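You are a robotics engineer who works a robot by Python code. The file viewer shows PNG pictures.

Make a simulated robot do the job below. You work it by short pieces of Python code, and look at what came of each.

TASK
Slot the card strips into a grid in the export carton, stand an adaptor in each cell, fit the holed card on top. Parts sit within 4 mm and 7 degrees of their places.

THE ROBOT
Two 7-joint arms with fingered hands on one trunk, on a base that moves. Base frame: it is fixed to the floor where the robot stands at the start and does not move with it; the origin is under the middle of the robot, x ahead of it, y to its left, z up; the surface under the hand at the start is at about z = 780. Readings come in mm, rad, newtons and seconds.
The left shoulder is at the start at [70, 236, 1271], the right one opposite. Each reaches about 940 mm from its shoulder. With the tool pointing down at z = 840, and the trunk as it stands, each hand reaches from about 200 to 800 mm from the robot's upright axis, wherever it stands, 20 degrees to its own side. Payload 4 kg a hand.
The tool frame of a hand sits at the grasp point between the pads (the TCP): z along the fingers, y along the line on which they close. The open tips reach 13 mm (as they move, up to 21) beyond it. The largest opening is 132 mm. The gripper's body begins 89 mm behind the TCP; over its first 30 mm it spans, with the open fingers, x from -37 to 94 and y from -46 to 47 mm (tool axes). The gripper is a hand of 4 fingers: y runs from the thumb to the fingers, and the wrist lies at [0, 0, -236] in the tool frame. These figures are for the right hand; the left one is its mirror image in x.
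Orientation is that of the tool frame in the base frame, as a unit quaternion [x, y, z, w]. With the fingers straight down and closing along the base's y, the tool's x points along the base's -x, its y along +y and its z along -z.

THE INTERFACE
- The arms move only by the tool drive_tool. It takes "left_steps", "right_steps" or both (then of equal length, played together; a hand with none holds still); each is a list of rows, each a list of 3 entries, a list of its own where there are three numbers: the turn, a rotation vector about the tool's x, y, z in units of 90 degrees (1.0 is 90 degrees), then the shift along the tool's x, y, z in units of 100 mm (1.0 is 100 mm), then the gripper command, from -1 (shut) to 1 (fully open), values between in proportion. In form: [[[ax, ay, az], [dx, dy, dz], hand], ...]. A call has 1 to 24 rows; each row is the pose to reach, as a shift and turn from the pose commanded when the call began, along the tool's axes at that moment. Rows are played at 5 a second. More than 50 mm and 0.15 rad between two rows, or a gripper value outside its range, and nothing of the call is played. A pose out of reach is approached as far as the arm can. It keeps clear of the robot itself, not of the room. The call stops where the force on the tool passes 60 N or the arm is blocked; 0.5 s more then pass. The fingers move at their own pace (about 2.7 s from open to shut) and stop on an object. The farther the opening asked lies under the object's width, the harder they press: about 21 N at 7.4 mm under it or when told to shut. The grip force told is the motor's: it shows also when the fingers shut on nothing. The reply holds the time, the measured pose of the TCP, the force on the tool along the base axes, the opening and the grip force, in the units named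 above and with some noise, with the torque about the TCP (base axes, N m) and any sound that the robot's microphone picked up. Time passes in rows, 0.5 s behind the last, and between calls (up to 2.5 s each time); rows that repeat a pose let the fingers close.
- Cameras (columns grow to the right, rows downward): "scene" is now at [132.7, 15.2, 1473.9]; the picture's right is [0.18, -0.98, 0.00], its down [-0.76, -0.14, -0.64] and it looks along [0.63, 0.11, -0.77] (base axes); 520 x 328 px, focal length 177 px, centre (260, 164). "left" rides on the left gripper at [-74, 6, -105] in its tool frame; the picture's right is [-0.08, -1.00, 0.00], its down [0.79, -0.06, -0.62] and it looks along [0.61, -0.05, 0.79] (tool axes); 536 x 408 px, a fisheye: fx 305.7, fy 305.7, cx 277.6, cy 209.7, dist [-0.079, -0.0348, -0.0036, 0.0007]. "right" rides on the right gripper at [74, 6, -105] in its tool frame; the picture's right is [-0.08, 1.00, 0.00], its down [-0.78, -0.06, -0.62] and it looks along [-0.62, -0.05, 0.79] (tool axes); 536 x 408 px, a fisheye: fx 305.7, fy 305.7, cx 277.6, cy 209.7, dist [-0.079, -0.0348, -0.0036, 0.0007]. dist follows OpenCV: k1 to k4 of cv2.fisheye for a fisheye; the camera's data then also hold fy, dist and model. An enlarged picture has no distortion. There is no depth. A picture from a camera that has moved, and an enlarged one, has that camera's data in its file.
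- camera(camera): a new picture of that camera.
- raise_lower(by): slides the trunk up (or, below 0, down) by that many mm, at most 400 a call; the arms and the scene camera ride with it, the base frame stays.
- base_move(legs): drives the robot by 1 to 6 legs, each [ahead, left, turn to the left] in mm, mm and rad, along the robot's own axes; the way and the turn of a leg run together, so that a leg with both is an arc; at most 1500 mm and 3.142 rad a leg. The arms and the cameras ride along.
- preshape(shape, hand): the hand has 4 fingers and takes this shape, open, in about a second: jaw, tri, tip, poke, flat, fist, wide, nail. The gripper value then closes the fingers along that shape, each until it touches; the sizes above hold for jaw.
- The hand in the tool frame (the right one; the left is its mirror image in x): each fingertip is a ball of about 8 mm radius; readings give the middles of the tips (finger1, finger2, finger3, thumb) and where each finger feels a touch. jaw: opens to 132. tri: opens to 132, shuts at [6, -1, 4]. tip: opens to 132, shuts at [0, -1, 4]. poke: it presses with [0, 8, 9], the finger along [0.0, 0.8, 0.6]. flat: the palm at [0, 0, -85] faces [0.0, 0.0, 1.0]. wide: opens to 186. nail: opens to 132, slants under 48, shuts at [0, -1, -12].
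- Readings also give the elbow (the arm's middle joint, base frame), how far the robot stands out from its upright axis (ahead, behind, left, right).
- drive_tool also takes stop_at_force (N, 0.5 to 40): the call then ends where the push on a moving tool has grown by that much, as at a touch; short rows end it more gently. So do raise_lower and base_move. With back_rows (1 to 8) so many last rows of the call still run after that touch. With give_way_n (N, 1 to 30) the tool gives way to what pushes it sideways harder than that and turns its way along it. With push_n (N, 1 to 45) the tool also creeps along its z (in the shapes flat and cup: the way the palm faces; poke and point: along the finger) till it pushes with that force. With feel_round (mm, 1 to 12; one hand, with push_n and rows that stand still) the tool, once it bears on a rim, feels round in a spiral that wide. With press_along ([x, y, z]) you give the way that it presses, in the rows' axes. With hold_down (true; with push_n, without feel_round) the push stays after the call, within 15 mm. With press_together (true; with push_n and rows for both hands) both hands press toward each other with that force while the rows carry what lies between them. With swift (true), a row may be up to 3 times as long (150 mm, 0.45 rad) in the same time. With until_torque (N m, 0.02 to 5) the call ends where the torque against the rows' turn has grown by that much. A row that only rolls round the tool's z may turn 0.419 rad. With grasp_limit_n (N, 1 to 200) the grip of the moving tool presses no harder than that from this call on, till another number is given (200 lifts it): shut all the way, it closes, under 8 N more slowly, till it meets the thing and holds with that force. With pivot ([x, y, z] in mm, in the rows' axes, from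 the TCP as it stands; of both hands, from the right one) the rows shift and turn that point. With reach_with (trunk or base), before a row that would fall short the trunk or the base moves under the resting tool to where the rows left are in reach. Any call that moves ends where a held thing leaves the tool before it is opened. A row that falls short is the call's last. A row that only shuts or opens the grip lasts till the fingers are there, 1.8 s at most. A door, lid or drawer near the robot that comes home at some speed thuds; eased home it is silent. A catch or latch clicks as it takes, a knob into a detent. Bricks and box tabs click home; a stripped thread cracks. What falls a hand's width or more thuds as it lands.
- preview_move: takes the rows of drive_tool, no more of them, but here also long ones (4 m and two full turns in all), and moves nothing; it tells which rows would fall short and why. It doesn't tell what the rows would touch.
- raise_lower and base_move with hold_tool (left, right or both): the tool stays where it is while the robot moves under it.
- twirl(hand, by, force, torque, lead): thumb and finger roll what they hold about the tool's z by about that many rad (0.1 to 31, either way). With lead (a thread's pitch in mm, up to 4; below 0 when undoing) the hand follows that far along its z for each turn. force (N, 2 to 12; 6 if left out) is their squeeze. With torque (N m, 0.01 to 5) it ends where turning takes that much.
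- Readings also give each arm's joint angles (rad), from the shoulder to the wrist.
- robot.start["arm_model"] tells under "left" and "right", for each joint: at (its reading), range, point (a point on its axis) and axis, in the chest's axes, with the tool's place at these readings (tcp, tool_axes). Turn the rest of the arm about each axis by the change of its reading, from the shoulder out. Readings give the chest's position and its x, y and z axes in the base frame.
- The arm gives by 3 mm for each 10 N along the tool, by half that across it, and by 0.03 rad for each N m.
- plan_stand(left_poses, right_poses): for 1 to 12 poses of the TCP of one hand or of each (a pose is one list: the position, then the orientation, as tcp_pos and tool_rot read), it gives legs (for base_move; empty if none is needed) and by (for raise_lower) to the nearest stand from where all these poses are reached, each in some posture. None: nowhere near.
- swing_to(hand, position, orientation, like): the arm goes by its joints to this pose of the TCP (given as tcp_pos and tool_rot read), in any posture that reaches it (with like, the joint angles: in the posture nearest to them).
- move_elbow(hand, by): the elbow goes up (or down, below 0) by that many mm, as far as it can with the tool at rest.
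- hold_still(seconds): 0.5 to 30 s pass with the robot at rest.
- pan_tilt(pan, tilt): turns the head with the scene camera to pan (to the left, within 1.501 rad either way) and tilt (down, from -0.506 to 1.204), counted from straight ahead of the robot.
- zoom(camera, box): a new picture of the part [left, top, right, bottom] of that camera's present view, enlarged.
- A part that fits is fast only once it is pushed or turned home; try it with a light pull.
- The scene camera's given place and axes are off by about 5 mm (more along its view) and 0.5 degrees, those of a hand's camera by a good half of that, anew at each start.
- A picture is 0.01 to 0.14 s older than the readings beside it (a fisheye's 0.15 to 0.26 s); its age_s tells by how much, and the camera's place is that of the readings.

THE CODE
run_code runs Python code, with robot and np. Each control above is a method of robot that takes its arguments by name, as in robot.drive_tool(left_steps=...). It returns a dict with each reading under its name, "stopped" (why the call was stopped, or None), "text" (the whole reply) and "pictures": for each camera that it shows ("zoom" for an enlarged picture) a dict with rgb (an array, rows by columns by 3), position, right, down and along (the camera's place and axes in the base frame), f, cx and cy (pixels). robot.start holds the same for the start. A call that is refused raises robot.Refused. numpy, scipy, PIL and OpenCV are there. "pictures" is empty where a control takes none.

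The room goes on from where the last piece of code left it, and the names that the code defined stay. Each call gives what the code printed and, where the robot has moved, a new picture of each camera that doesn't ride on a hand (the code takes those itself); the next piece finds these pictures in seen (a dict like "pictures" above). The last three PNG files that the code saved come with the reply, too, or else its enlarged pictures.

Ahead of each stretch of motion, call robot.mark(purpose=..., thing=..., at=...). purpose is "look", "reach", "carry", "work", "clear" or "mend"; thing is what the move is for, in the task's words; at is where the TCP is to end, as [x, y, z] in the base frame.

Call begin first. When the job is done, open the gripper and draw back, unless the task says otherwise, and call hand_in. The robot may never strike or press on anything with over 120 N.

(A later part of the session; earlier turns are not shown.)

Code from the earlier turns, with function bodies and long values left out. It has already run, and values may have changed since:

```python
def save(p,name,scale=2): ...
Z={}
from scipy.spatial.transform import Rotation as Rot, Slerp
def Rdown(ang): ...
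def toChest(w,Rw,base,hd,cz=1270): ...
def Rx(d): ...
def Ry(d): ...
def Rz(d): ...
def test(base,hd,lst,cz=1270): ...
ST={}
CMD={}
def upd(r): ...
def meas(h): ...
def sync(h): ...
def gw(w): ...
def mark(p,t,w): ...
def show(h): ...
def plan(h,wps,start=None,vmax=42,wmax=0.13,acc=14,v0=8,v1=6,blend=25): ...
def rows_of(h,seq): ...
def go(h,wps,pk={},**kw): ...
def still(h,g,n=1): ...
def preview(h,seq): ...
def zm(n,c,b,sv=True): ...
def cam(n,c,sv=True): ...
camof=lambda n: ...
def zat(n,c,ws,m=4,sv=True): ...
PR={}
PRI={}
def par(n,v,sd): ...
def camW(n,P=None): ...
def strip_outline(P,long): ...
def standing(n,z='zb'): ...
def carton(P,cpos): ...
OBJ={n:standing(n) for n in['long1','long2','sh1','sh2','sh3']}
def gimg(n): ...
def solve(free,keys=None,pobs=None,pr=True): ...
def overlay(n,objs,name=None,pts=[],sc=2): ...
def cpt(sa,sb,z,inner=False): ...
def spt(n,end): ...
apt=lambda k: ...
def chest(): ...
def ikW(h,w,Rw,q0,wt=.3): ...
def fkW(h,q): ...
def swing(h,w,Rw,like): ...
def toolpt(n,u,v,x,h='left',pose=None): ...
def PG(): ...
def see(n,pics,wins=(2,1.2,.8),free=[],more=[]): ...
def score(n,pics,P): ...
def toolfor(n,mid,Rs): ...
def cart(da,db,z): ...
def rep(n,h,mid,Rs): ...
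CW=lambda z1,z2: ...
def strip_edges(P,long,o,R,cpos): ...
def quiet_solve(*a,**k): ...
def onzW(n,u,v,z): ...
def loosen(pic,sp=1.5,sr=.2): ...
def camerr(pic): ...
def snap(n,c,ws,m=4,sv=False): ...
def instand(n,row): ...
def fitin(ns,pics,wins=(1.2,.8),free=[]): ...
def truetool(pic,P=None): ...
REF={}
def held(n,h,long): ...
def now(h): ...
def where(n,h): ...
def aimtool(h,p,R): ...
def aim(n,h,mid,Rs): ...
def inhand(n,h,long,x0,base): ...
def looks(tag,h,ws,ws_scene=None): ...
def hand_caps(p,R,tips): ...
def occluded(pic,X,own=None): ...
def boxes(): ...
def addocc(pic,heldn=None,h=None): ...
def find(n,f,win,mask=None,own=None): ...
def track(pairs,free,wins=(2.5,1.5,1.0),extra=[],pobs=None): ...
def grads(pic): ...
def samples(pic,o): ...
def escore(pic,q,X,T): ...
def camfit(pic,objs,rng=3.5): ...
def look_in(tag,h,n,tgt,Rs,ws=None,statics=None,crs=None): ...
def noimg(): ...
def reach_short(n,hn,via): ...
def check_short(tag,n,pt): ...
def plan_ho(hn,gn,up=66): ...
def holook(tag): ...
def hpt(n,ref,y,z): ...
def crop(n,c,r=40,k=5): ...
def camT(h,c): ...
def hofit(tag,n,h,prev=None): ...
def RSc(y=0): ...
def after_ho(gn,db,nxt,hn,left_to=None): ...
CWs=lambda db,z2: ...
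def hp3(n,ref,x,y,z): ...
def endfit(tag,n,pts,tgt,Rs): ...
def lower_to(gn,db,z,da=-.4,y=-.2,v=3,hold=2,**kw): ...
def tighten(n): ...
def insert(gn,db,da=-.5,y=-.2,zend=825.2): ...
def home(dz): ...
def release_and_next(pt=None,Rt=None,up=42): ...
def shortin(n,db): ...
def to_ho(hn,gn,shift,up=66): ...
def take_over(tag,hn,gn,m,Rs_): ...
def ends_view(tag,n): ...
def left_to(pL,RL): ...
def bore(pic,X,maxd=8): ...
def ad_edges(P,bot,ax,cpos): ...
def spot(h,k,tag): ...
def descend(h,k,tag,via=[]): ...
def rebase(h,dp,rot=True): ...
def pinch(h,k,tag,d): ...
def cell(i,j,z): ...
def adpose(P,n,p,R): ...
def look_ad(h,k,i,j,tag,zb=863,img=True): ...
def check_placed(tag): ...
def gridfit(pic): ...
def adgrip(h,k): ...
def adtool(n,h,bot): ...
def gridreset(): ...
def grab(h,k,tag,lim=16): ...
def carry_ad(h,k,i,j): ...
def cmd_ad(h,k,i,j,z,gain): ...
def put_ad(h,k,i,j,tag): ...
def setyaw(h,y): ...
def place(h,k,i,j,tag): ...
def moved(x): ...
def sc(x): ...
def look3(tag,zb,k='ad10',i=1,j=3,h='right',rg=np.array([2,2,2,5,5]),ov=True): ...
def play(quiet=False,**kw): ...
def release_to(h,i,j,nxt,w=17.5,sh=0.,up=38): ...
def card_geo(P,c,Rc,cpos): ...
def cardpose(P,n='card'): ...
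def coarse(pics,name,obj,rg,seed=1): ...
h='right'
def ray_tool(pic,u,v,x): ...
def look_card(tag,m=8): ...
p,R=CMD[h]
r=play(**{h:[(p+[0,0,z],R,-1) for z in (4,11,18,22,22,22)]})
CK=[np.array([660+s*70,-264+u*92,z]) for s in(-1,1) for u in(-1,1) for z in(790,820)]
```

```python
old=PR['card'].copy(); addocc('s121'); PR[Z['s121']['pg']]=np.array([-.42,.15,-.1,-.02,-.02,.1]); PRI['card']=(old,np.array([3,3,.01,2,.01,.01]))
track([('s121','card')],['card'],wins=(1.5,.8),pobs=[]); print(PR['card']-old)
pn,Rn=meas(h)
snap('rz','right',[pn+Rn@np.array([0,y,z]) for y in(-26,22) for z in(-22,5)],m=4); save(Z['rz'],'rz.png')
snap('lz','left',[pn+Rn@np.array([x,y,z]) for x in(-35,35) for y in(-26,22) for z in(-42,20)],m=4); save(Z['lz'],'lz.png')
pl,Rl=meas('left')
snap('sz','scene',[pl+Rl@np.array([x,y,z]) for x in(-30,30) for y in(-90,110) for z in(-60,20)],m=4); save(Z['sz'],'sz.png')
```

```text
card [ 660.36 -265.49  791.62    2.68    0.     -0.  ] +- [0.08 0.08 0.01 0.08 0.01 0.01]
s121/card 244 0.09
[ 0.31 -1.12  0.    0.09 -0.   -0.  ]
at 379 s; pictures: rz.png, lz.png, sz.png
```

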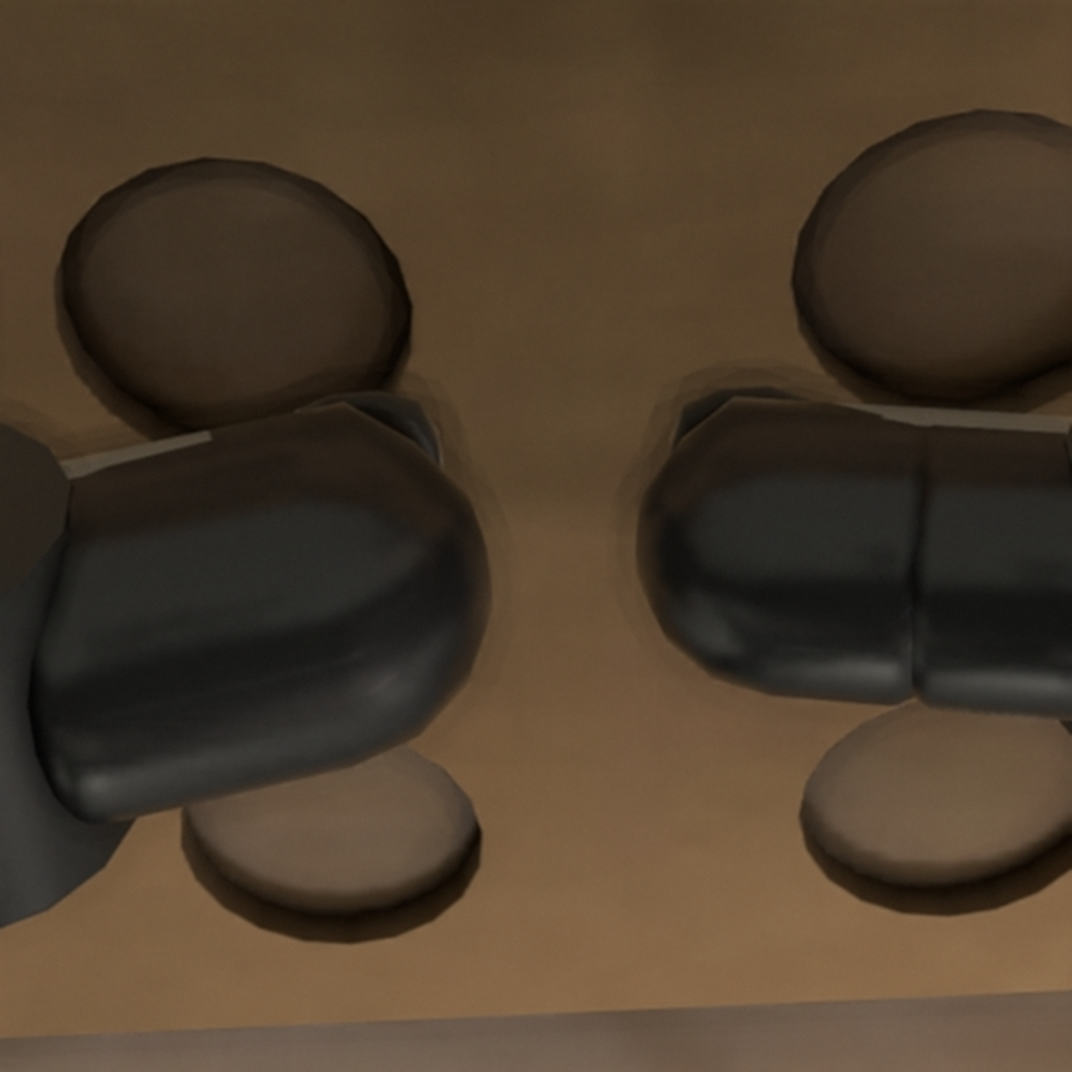

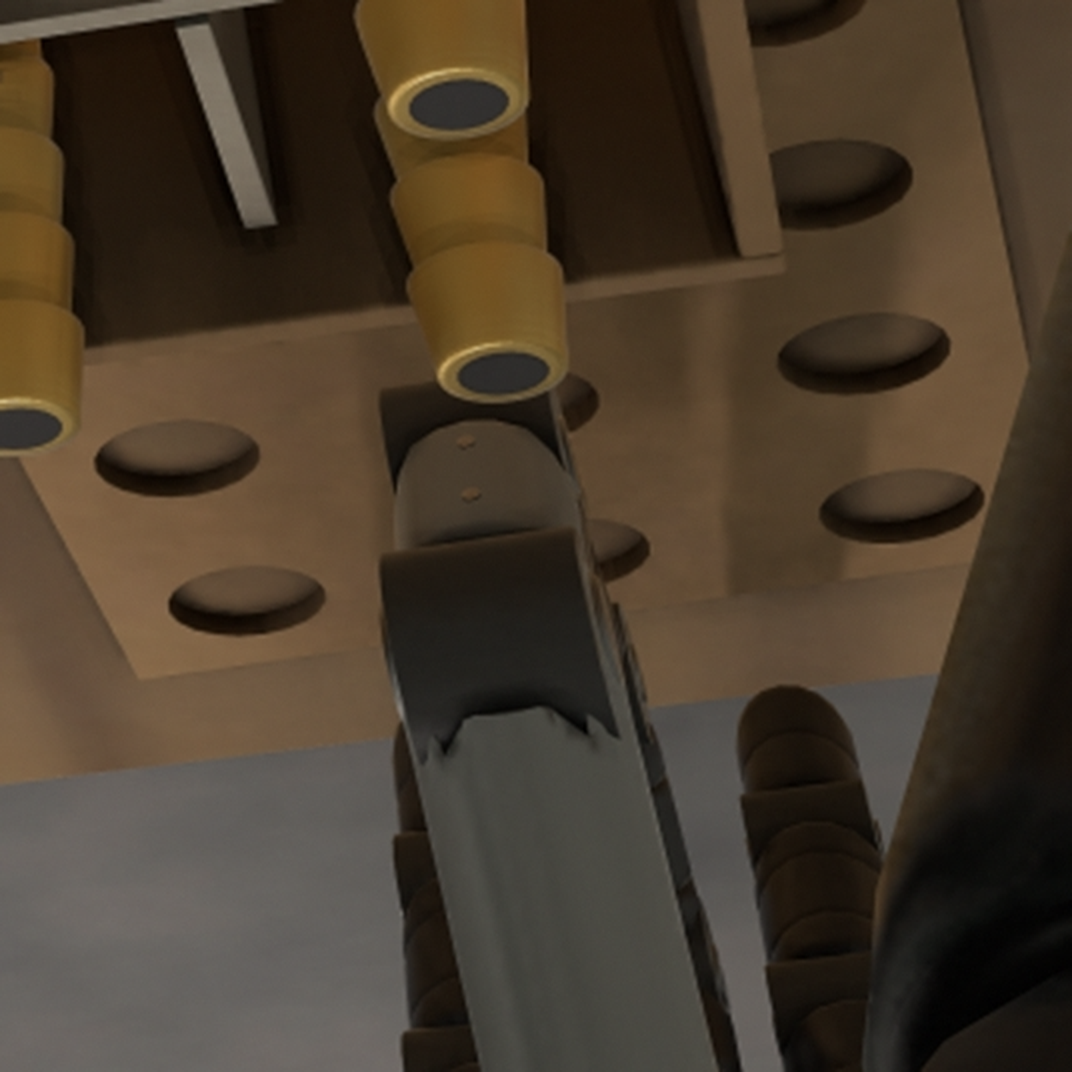

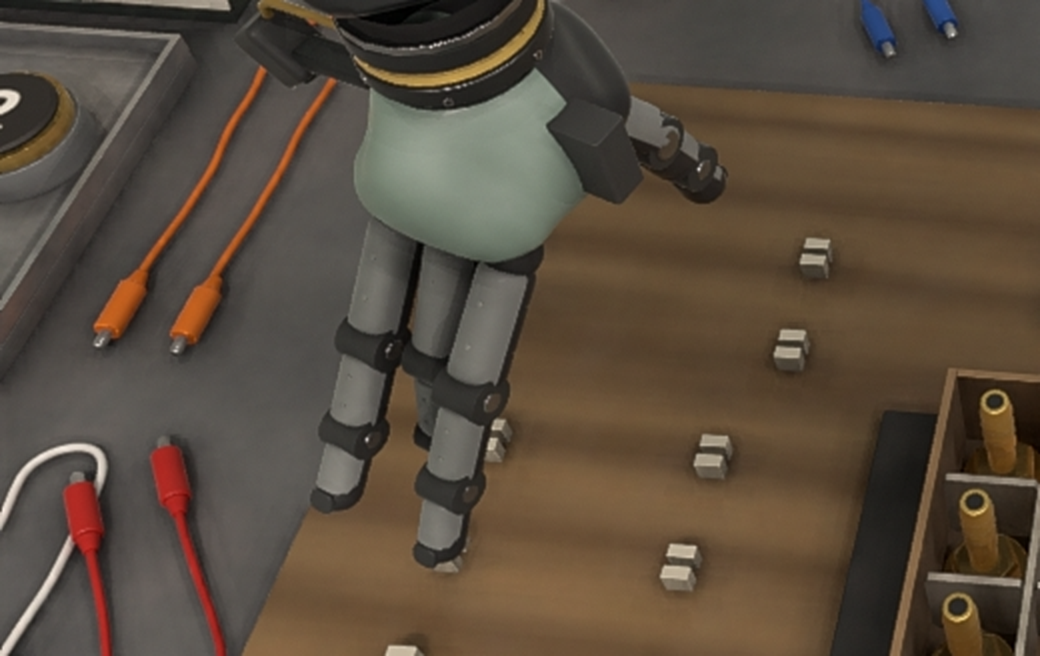

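```python
pl,Rl=meas('left'); T=ST['left_fingertips']; print(T)
for nm,t in [('a',T[1]),('b',T[3])]:
    snap('lt'+nm,'left',[pl+Rl@(np.array(t)+[x,y,z]) for x in(-8,8) for y in(-16,16) for z in(-28,12)],m=3); save(Z['lt'+nm],'lt'+nm+'.png')
t=T[2]; snap('ltc','scene',[pl+Rl@(np.array(t)+[x,y,z]) for x in(-50,10) for y in(-16,16) for z in(-18,12)],m=3); save(Z['ltc'],'ltc.png')
```

```text
[[-22.7, 102.5, -11.1], [0.3, 73.7, 4.7], [22.6, 101.9, -11.9], [0.1, -75.9, 4.4]]
at 379 s; pictures: lta.png, ltb.png, ltc.png
```

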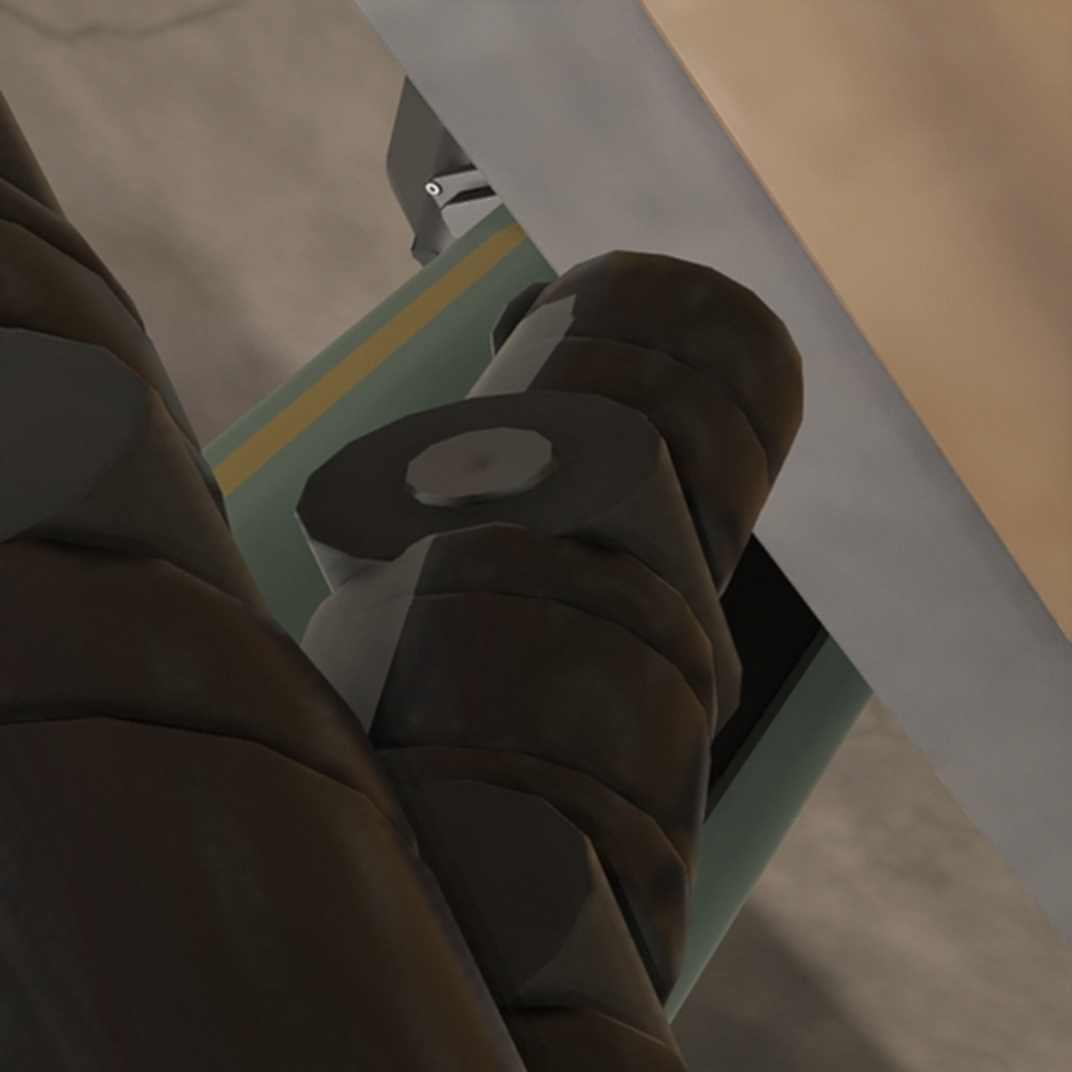

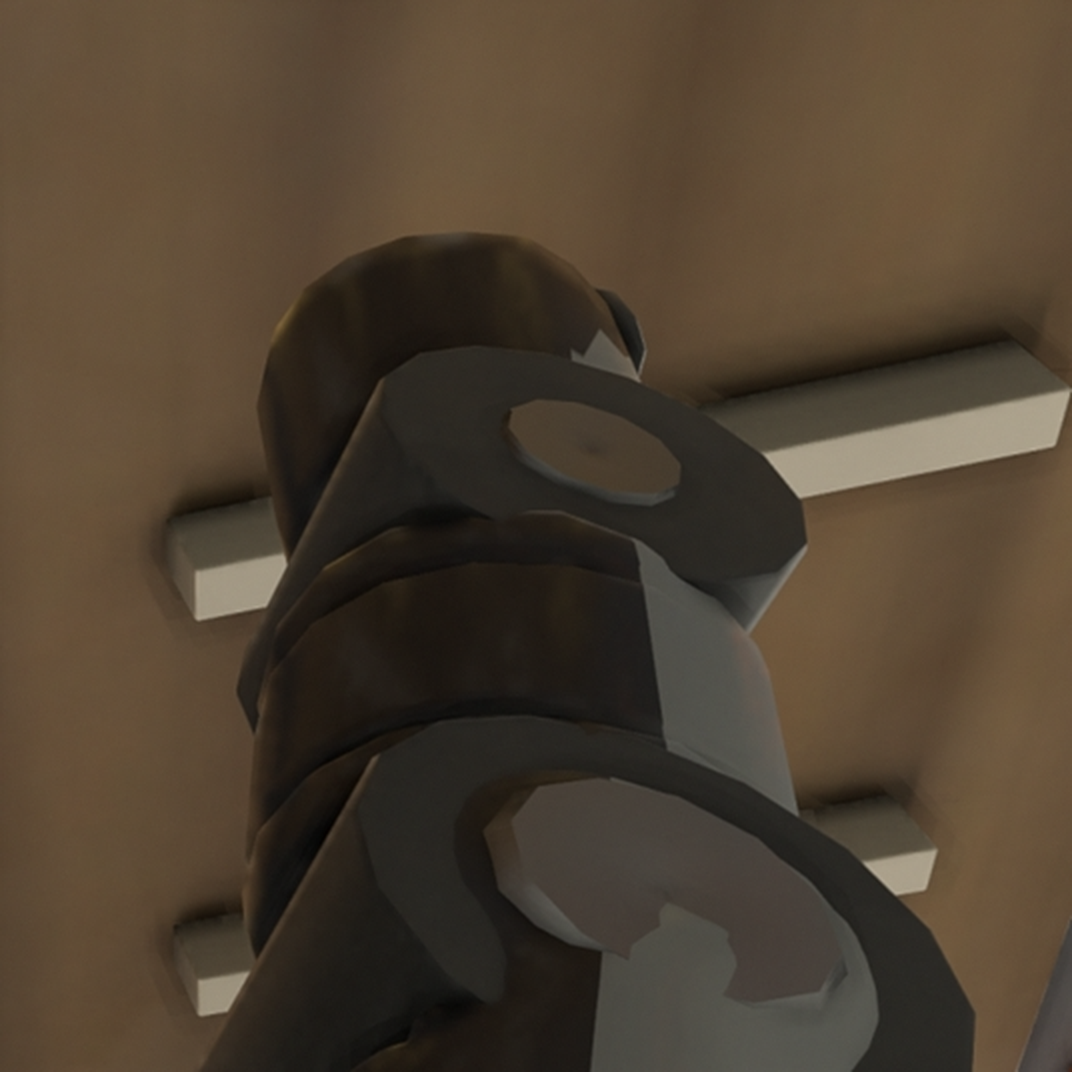

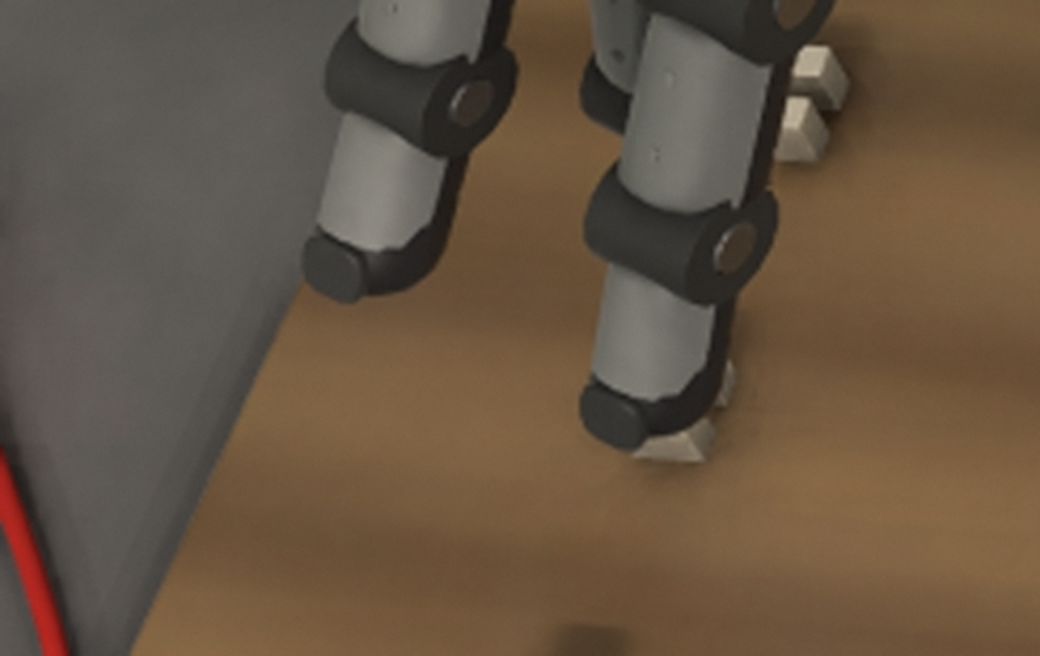

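```python
look_card('122'); pn,Rn=now(h); c,Rc=cardpose(PR); RC=Rdown(270+PR['card'][3])
CMD[h]=(CMD[h][0]+.7*(pn-CMD[h][0]),Rot.from_rotvec(.7*Rot.from_matrix(Rn@CMD[h][1].T).as_rotvec()).as_matrix()@CMD[h][1])
want=np.r_[c[:2],792.5]-RC@[0,-1.7,0]; mark('mend','holed card',want-[0,0,6])
p=CMD[h][0]
seq=[(p+(want-p)*[u,u,t],RC,gw(24)) for u,t in [(.4,.12),(.8,.35),(1,.62),(1,.86),(1,1),(1,1),(1,1)]]
ST.pop(h+'_touch',None); play(**{h:seq}); print(ST[h+'_fingertips']); look_card('123')
```

```text
camfit r122 [ 0.08 -0.41 -0.02] [0.06 0.01 0.09] [('card', 165)]
card centre in tool [ 1.27 -0.04 14.17] true-cmd [-0.33  0.1  -0.31] true-read [-0.33  0.1  -0.31]
right W[ 659.12 -268.24  792.2 ] err[-1.32 -1.05 -0.3 ] rot[0.   0.   0.05] F[0.56 0.17 0.7 ] open 22.1 gf 0.0 q[ 1.62  0.47 -2.19  1.72 -0.97 -0.04 -2.05] stop=None t=380.8
[[23.2, 101.8, -11.9], [-0.1, 19.7, -10.5], [-23.5, 102.9, -12.8], [-0.3, -21.4, -11.5]]
camfit r123 [-0.09 -0.62 -0.42] [ 0.13 -0.08  0.02] [('card', 210)]
card centre in tool [ 0.39 -1.79  0.67] true-cmd [-0.39 -0.11 -0.22] true-read [0.93 0.94 0.08]
at 381 s; pictures: scene, r122.png, r123.png
```

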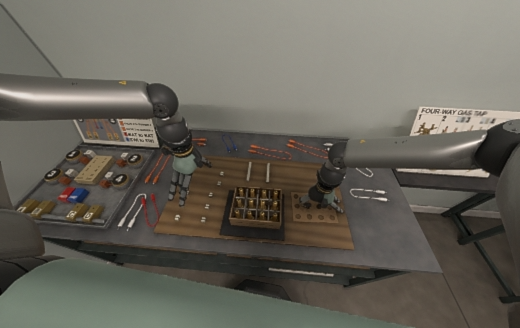

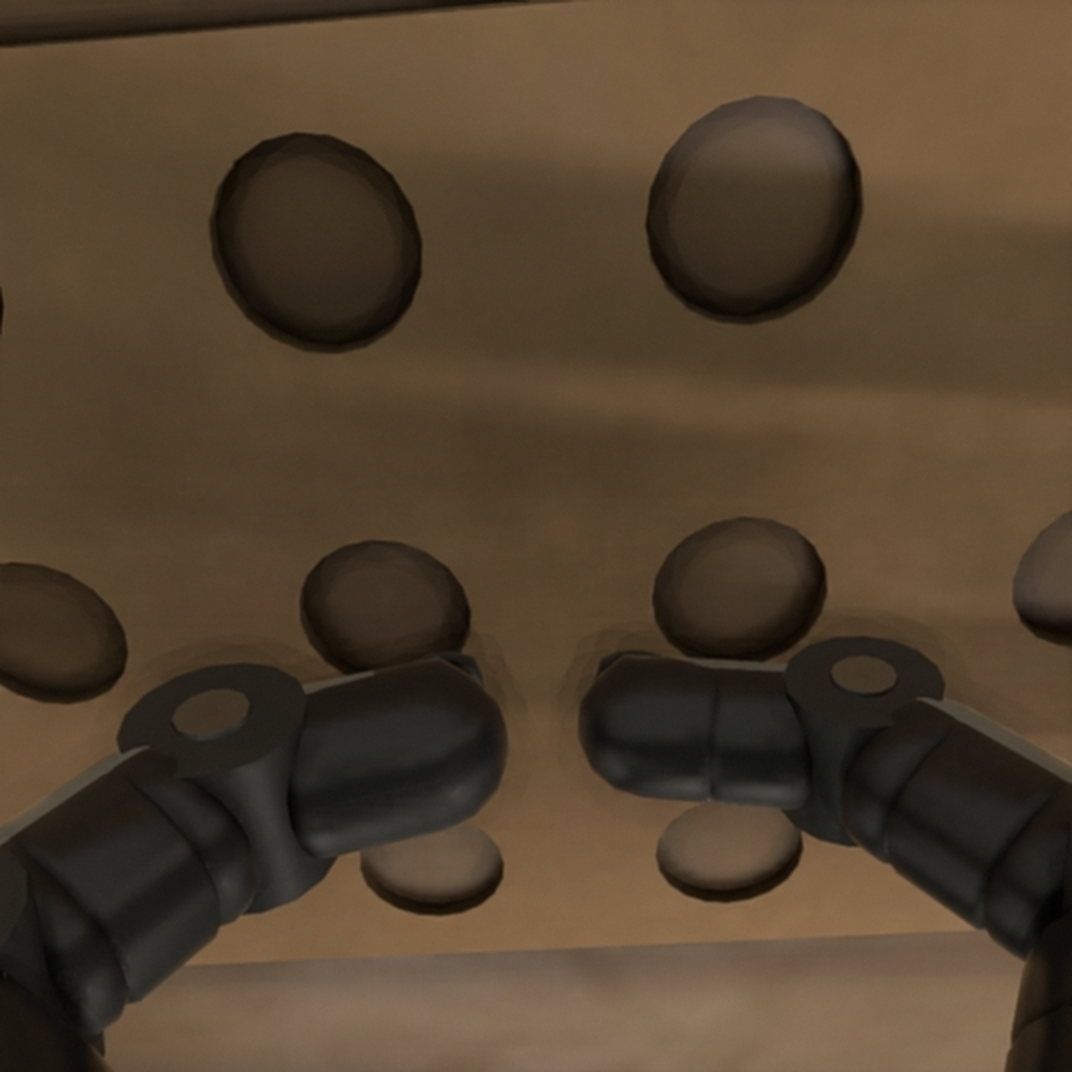

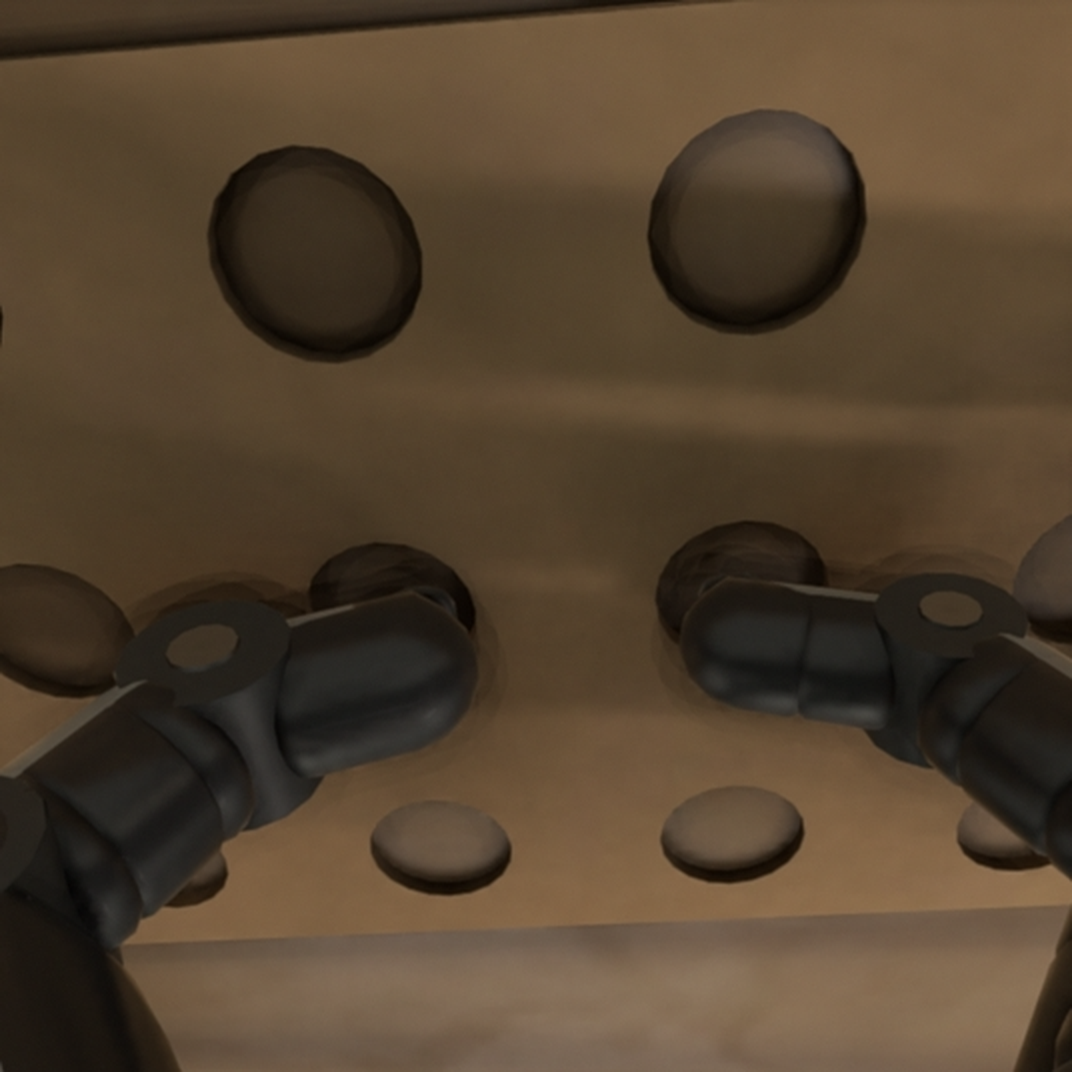

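```python
p,R=CMD[h]; ST.pop(h+'_touch',None)
r=play(**{h:[(p-[0,0,2.5],R,gw(24))]+[(p-[0,0,4.5],R,gw(24))]*6},push_n=4); sync(h); print(ST[h+'_fingertips'],ST[h+'_ft_torque'])
look_card('124')
```

```text
right W[ 660.84 -267.94  787.4 ] err[ 0.4  -0.75 -0.6 ] rot[ 0.1  -0.13  0.05] F[-0.46  0.63  4.1 ] open 24.3 gf 0.0 q[ 1.61  0.46 -2.19  1.7  -0.96 -0.04 -2.06] stop=None t=382.7
  | right_touch: [-, [0.7, 17.3, -2.6], -, [-0.5, -22.5, -3.8]]
[[23.2, 101.8, -11.9], [-0.1, 19.7, -10.5], [-23.5, 102.9, -12.8], [-0.8, -22.3, -11.7]] [-0.02, 0.0, 0.02]
camfit r124 [ 0.97 -0.11 -0.57] [ 0.09 -0.03  0.02] [('card', 220)]
card centre in tool [-0.32 -1.52 -4.98] true-cmd [-0.07  0.96 -0.77] true-read [-0.07  0.96 -0.77]
at 383 s; pictures: scene, r124.png
```

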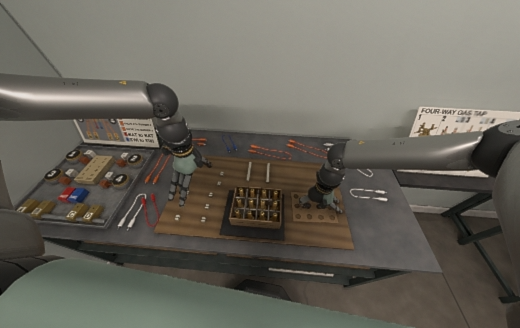

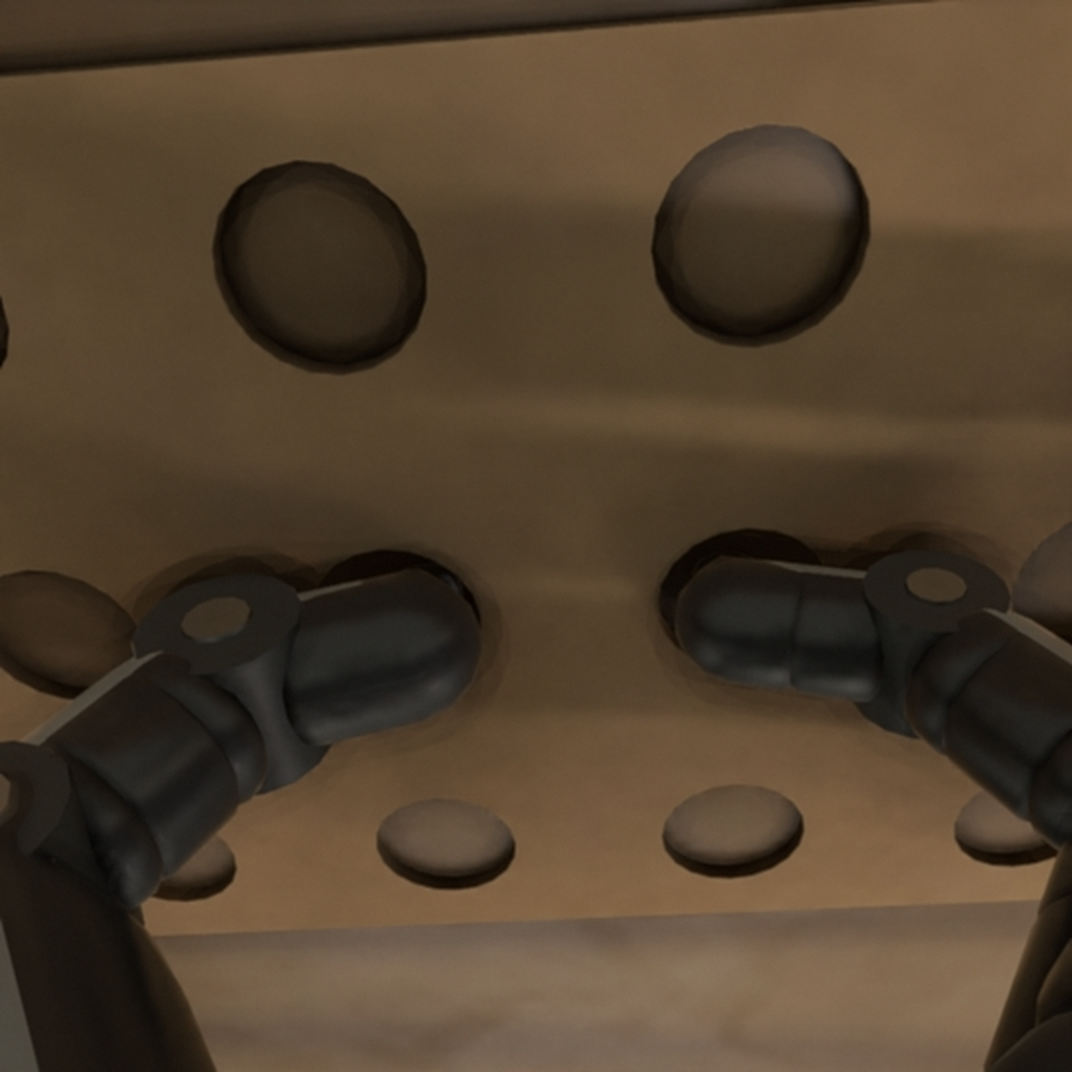

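```python
p,R=CMD[h]; ST.pop(h+'_touch',None)
r=play(**{h:[(p,R,-1)]*4},push_n=6,grasp_limit_n=5); sync(h); print(ST[h+'_fingertips'])
look_card('125')
```

```text
right W[ 659.15 -268.96  786.5 ] err[-1.69 -1.03 -0.9 ] rot[-0.93 -0.14  0.11] F[ 0.71 -1.72  7.3 ] open 17.6 gf 4.9 q[ 1.61  0.45 -2.2   1.7  -0.97 -0.05 -2.05] stop=None t=384.2
  | right_touch: [[23.3, 97.2, -1.3], [-0.4, 10.0, -4.3], [-22.2, 98.0, -1.8], [-0.7, -13.2, -4.9]]
[[22.5, 97.9, -7.7], [0.1, 16.4, -10.8], [-22.4, 98.5, -8.8], [0.8, -18.9, -13.0]]
camfit r125 [-0.5   1.55 -0.54] [ 0.24 -0.1   0.  ] [('card', 216)]
card centre in tool [-1.04 -1.83 -4.98] true-cmd [2.37 1.65 0.17] true-read [2.37 1.65 0.17]
at 384 s; pictures: scene, r125.png
```

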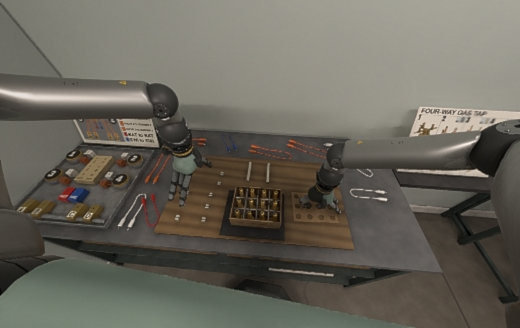

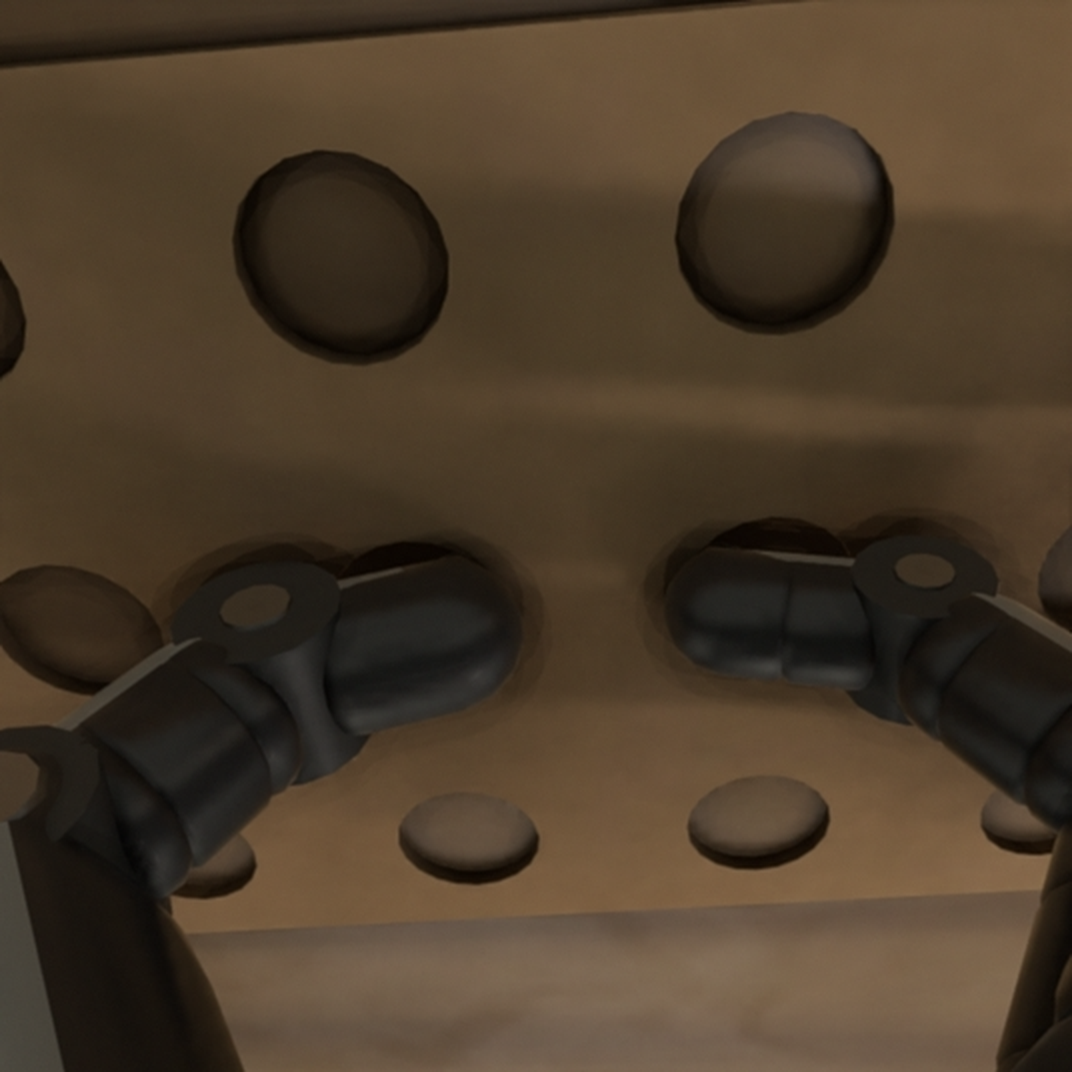

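```python
p,R=CMD[h]; mark('carry','holed card',cart(0,0,872)); ST.pop(h+'_touch',None)
r=play(**{h:[(p+[0,0,z],R,-1) for z in (2,4,7,11,15,16,16)]}); print(ST[h+'_fingertips'])
snap('s126','scene',CK,m=8); snap('r126','right',[np.array([660+s*55,-264+u*100,805.]) for s in(-1,1) for u in(-1,1)],m=8)
save(Z['s126'],'s126.png'); save(Z['r126'],'r126.png')
```

```text
right W[ 659.27 -268.48  800.4 ] err[ 0.12  0.49 -2.1 ] rot[0.93 0.14 0.  ] F[-0.39  0.51 -0.1 ] open 15.1 gf 4.9 q[ 1.64  0.47 -2.18  1.73 -0.98 -0.03 -2.05] stop=None t=385.7
  | right_touch: [[22.9, 86.8, 3.1], [0.5, 11.2, -3.5], [-22.8, 87.4, 2.4], [-0.6, -13.8, -4.6]]
[[23.1, 92.2, -2.8], [-0.3, 15.9, -10.5], [-22.8, 91.2, -3.3], [0.8, -18.9, -13.0]]
at 386 s; pictures: scene, s126.png, r126.png
```

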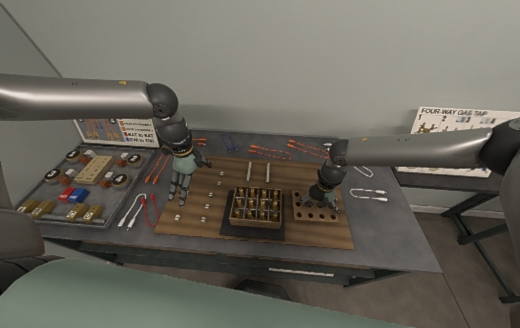

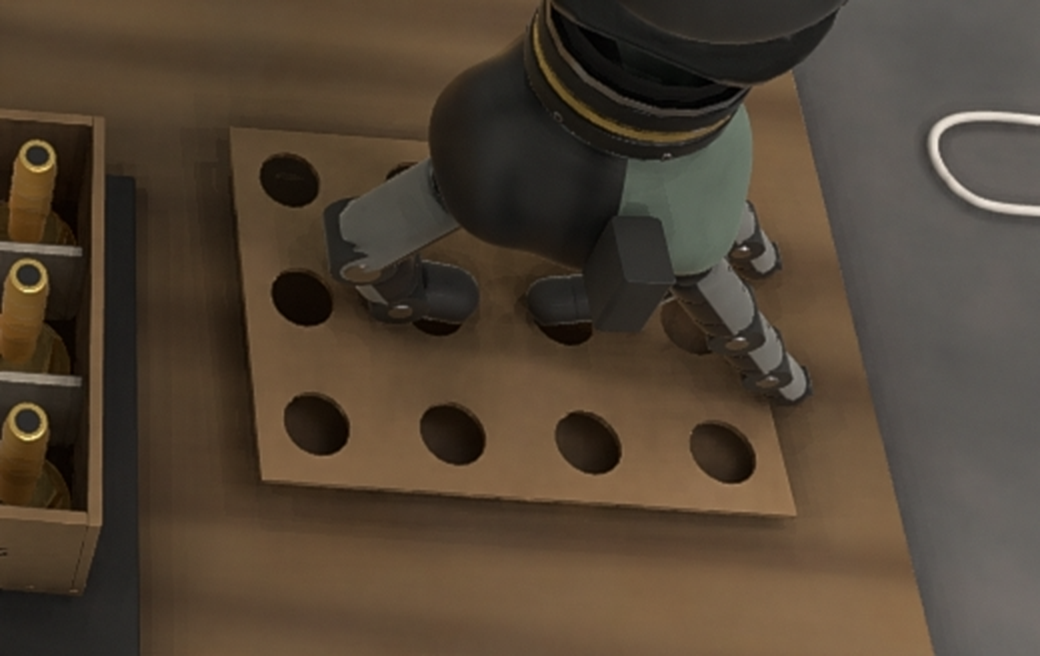

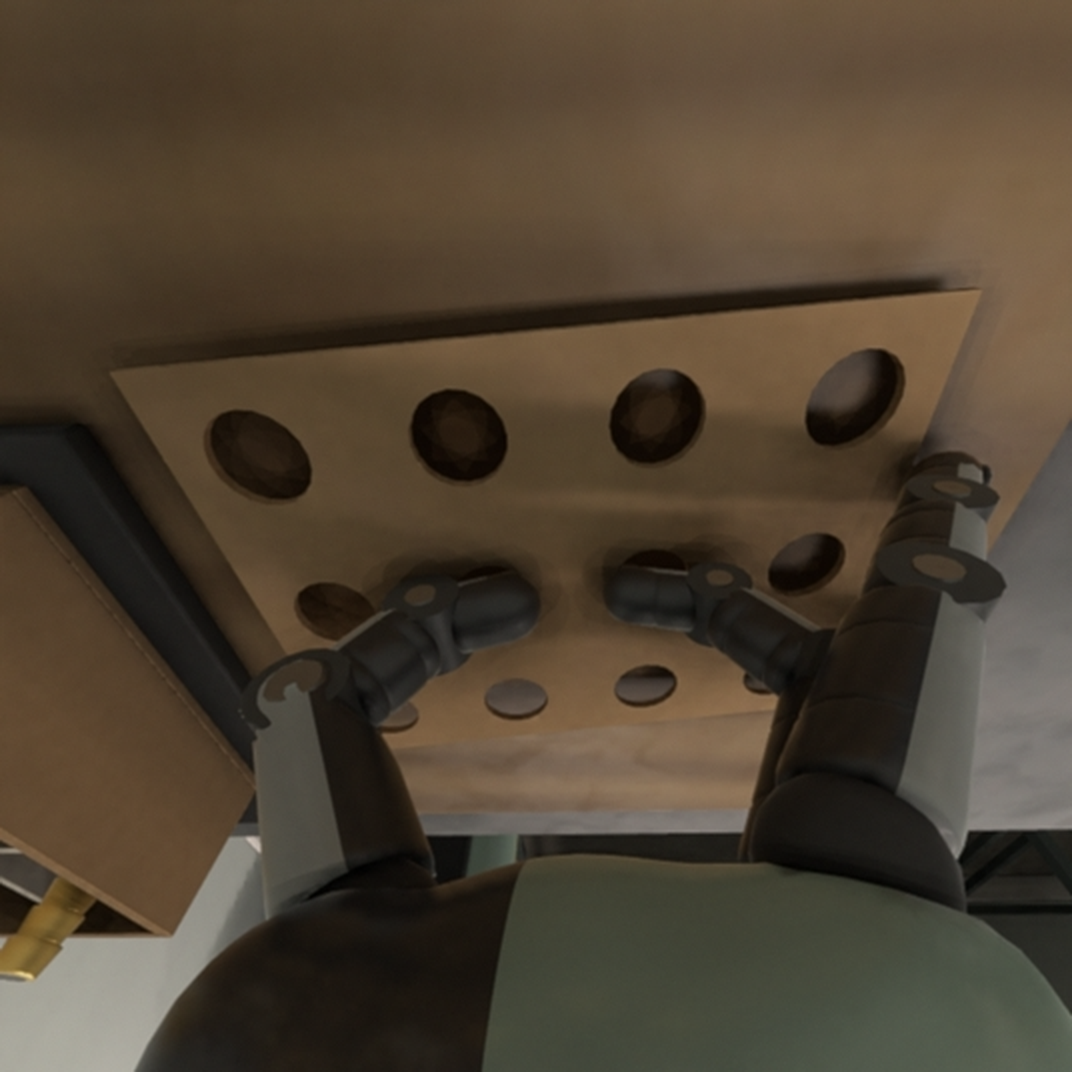

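```python
def hcpose(P,p,R):
    x=P['hc'];return p+R@x[:3], R@Rot.from_rotvec(np.radians(x[3:])).as_matrix()@np.diag([1.,-1,-1])
par('hc',[-1,-1.8,-4,-4.7,0,0],[1.5,1.5,1.5,2,2,2])
def fit_hc(hp,rg=[2,2,2,2.5,2.5,2.5]):
    # from the hand camera alone: the camera rides with the card
    REF[h]=hp; OBJ['hc@'+hp]=(lambda P,cpos: card_geo(P,*hcpose(P,*truetool(hp,P)),cpos)); Z[hp]['boxes']=[]
    coarse([hp],'hc','hc@'+hp,rg); PRI['hc']=(PR['hc'].copy(),np.array([1.5,1.5,1.5,2,2,2]))
    track([(hp,'hc@'+hp)],['hc'],wins=(1,.7),pobs=[])
addocc('r126'); fit_hc('r126'); c,Rc=hcpose(PR,*now(h)); print(c,Rot.from_matrix(Rc).as_rotvec(degrees=True)); overlay('r126',['hc@r126'])
OBJ['hc@s126']=OBJ['hc@r126']; PR[Z['s126']['pg']]=np.array([-.42,.15,-.1,-.02,-.02,.1]); overlay('s126',['hc@s126'])
```

```text
coarse hc [-1.57 -0.99 -2.01 -2.2  -1.96 -0.81]
hc [-1.43 -1.13 -1.58 -1.81 -2.93 -0.67] +- [0.07 0.14 0.16 0.22 0.18 0.08]
r126/hc@r126 177 0.34
[ 660.27 -267.1   804.32] [-1.78  2.75  3.52]
at 386 s; pictures: r126_o.png, s126_o.png
```

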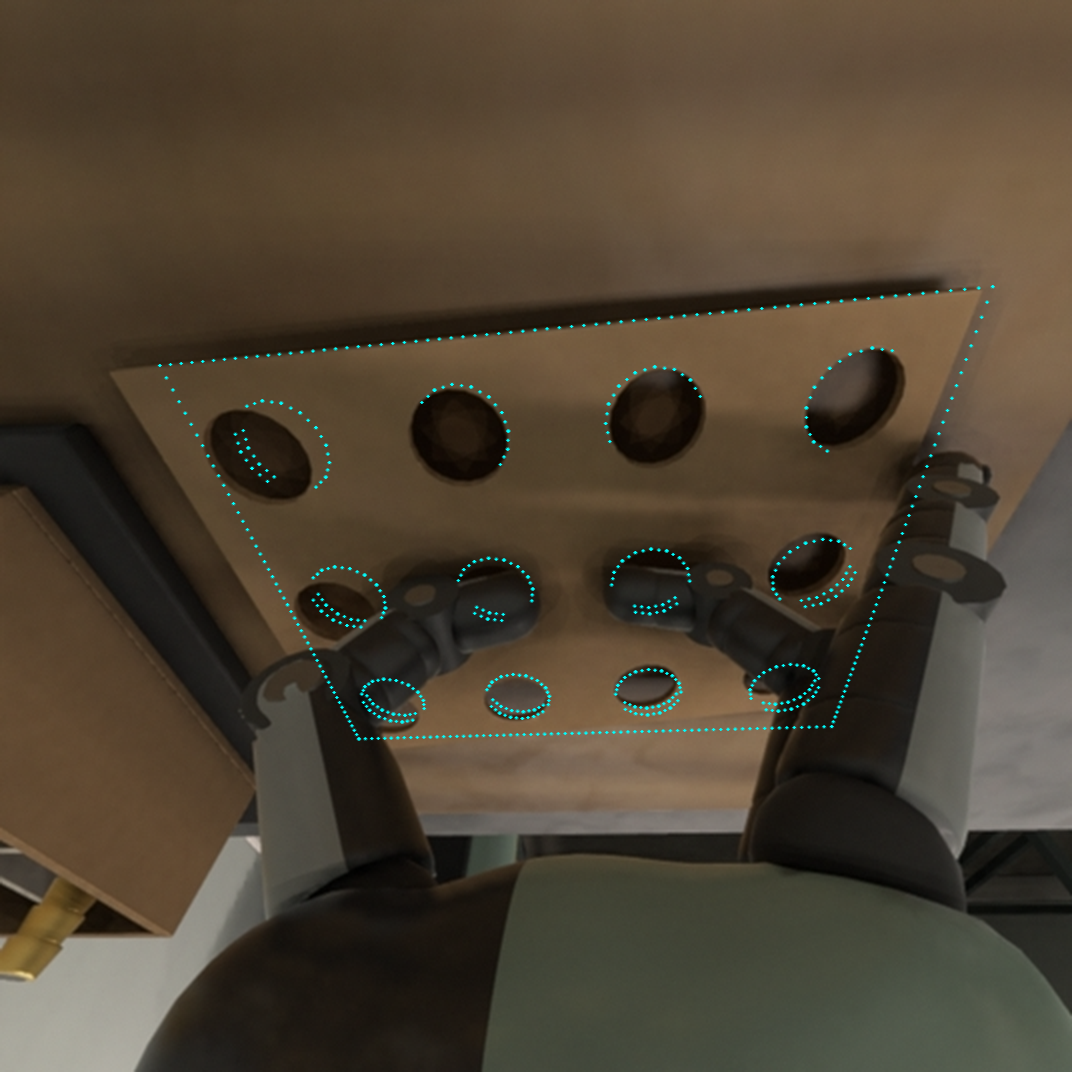

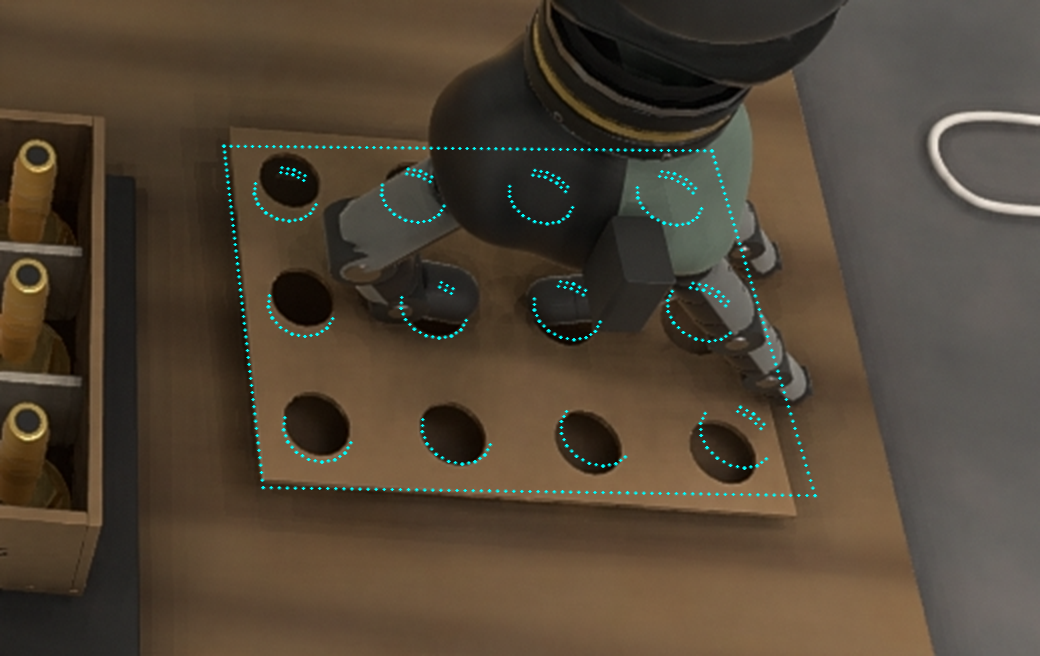

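```python
par('hc',[-1,-1.8,-4,4.7,0,0],[1.5,1.5,1.5,2,2,2])
fit_hc('r126'); c,Rc=hcpose(PR,*now(h)); print(c,Rot.from_matrix(Rc).as_rotvec(degrees=True)); overlay('r126',['hc@r126']); overlay('s126',['hc@s126'])
```

```text
coarse hc [-0.87 -1.   -3.62  4.13  0.19  0.17]
hc [-0.82 -1.04 -3.8   3.97  0.14  0.02] +- [0.06 0.09 0.09 0.12 0.09 0.07]
r126/hc@r126 332 0.21
[ 660.88 -267.17  806.54] [ 4.07 -0.17  2.83]
at 386 s; pictures: r126_o.png, s126_o.png
```

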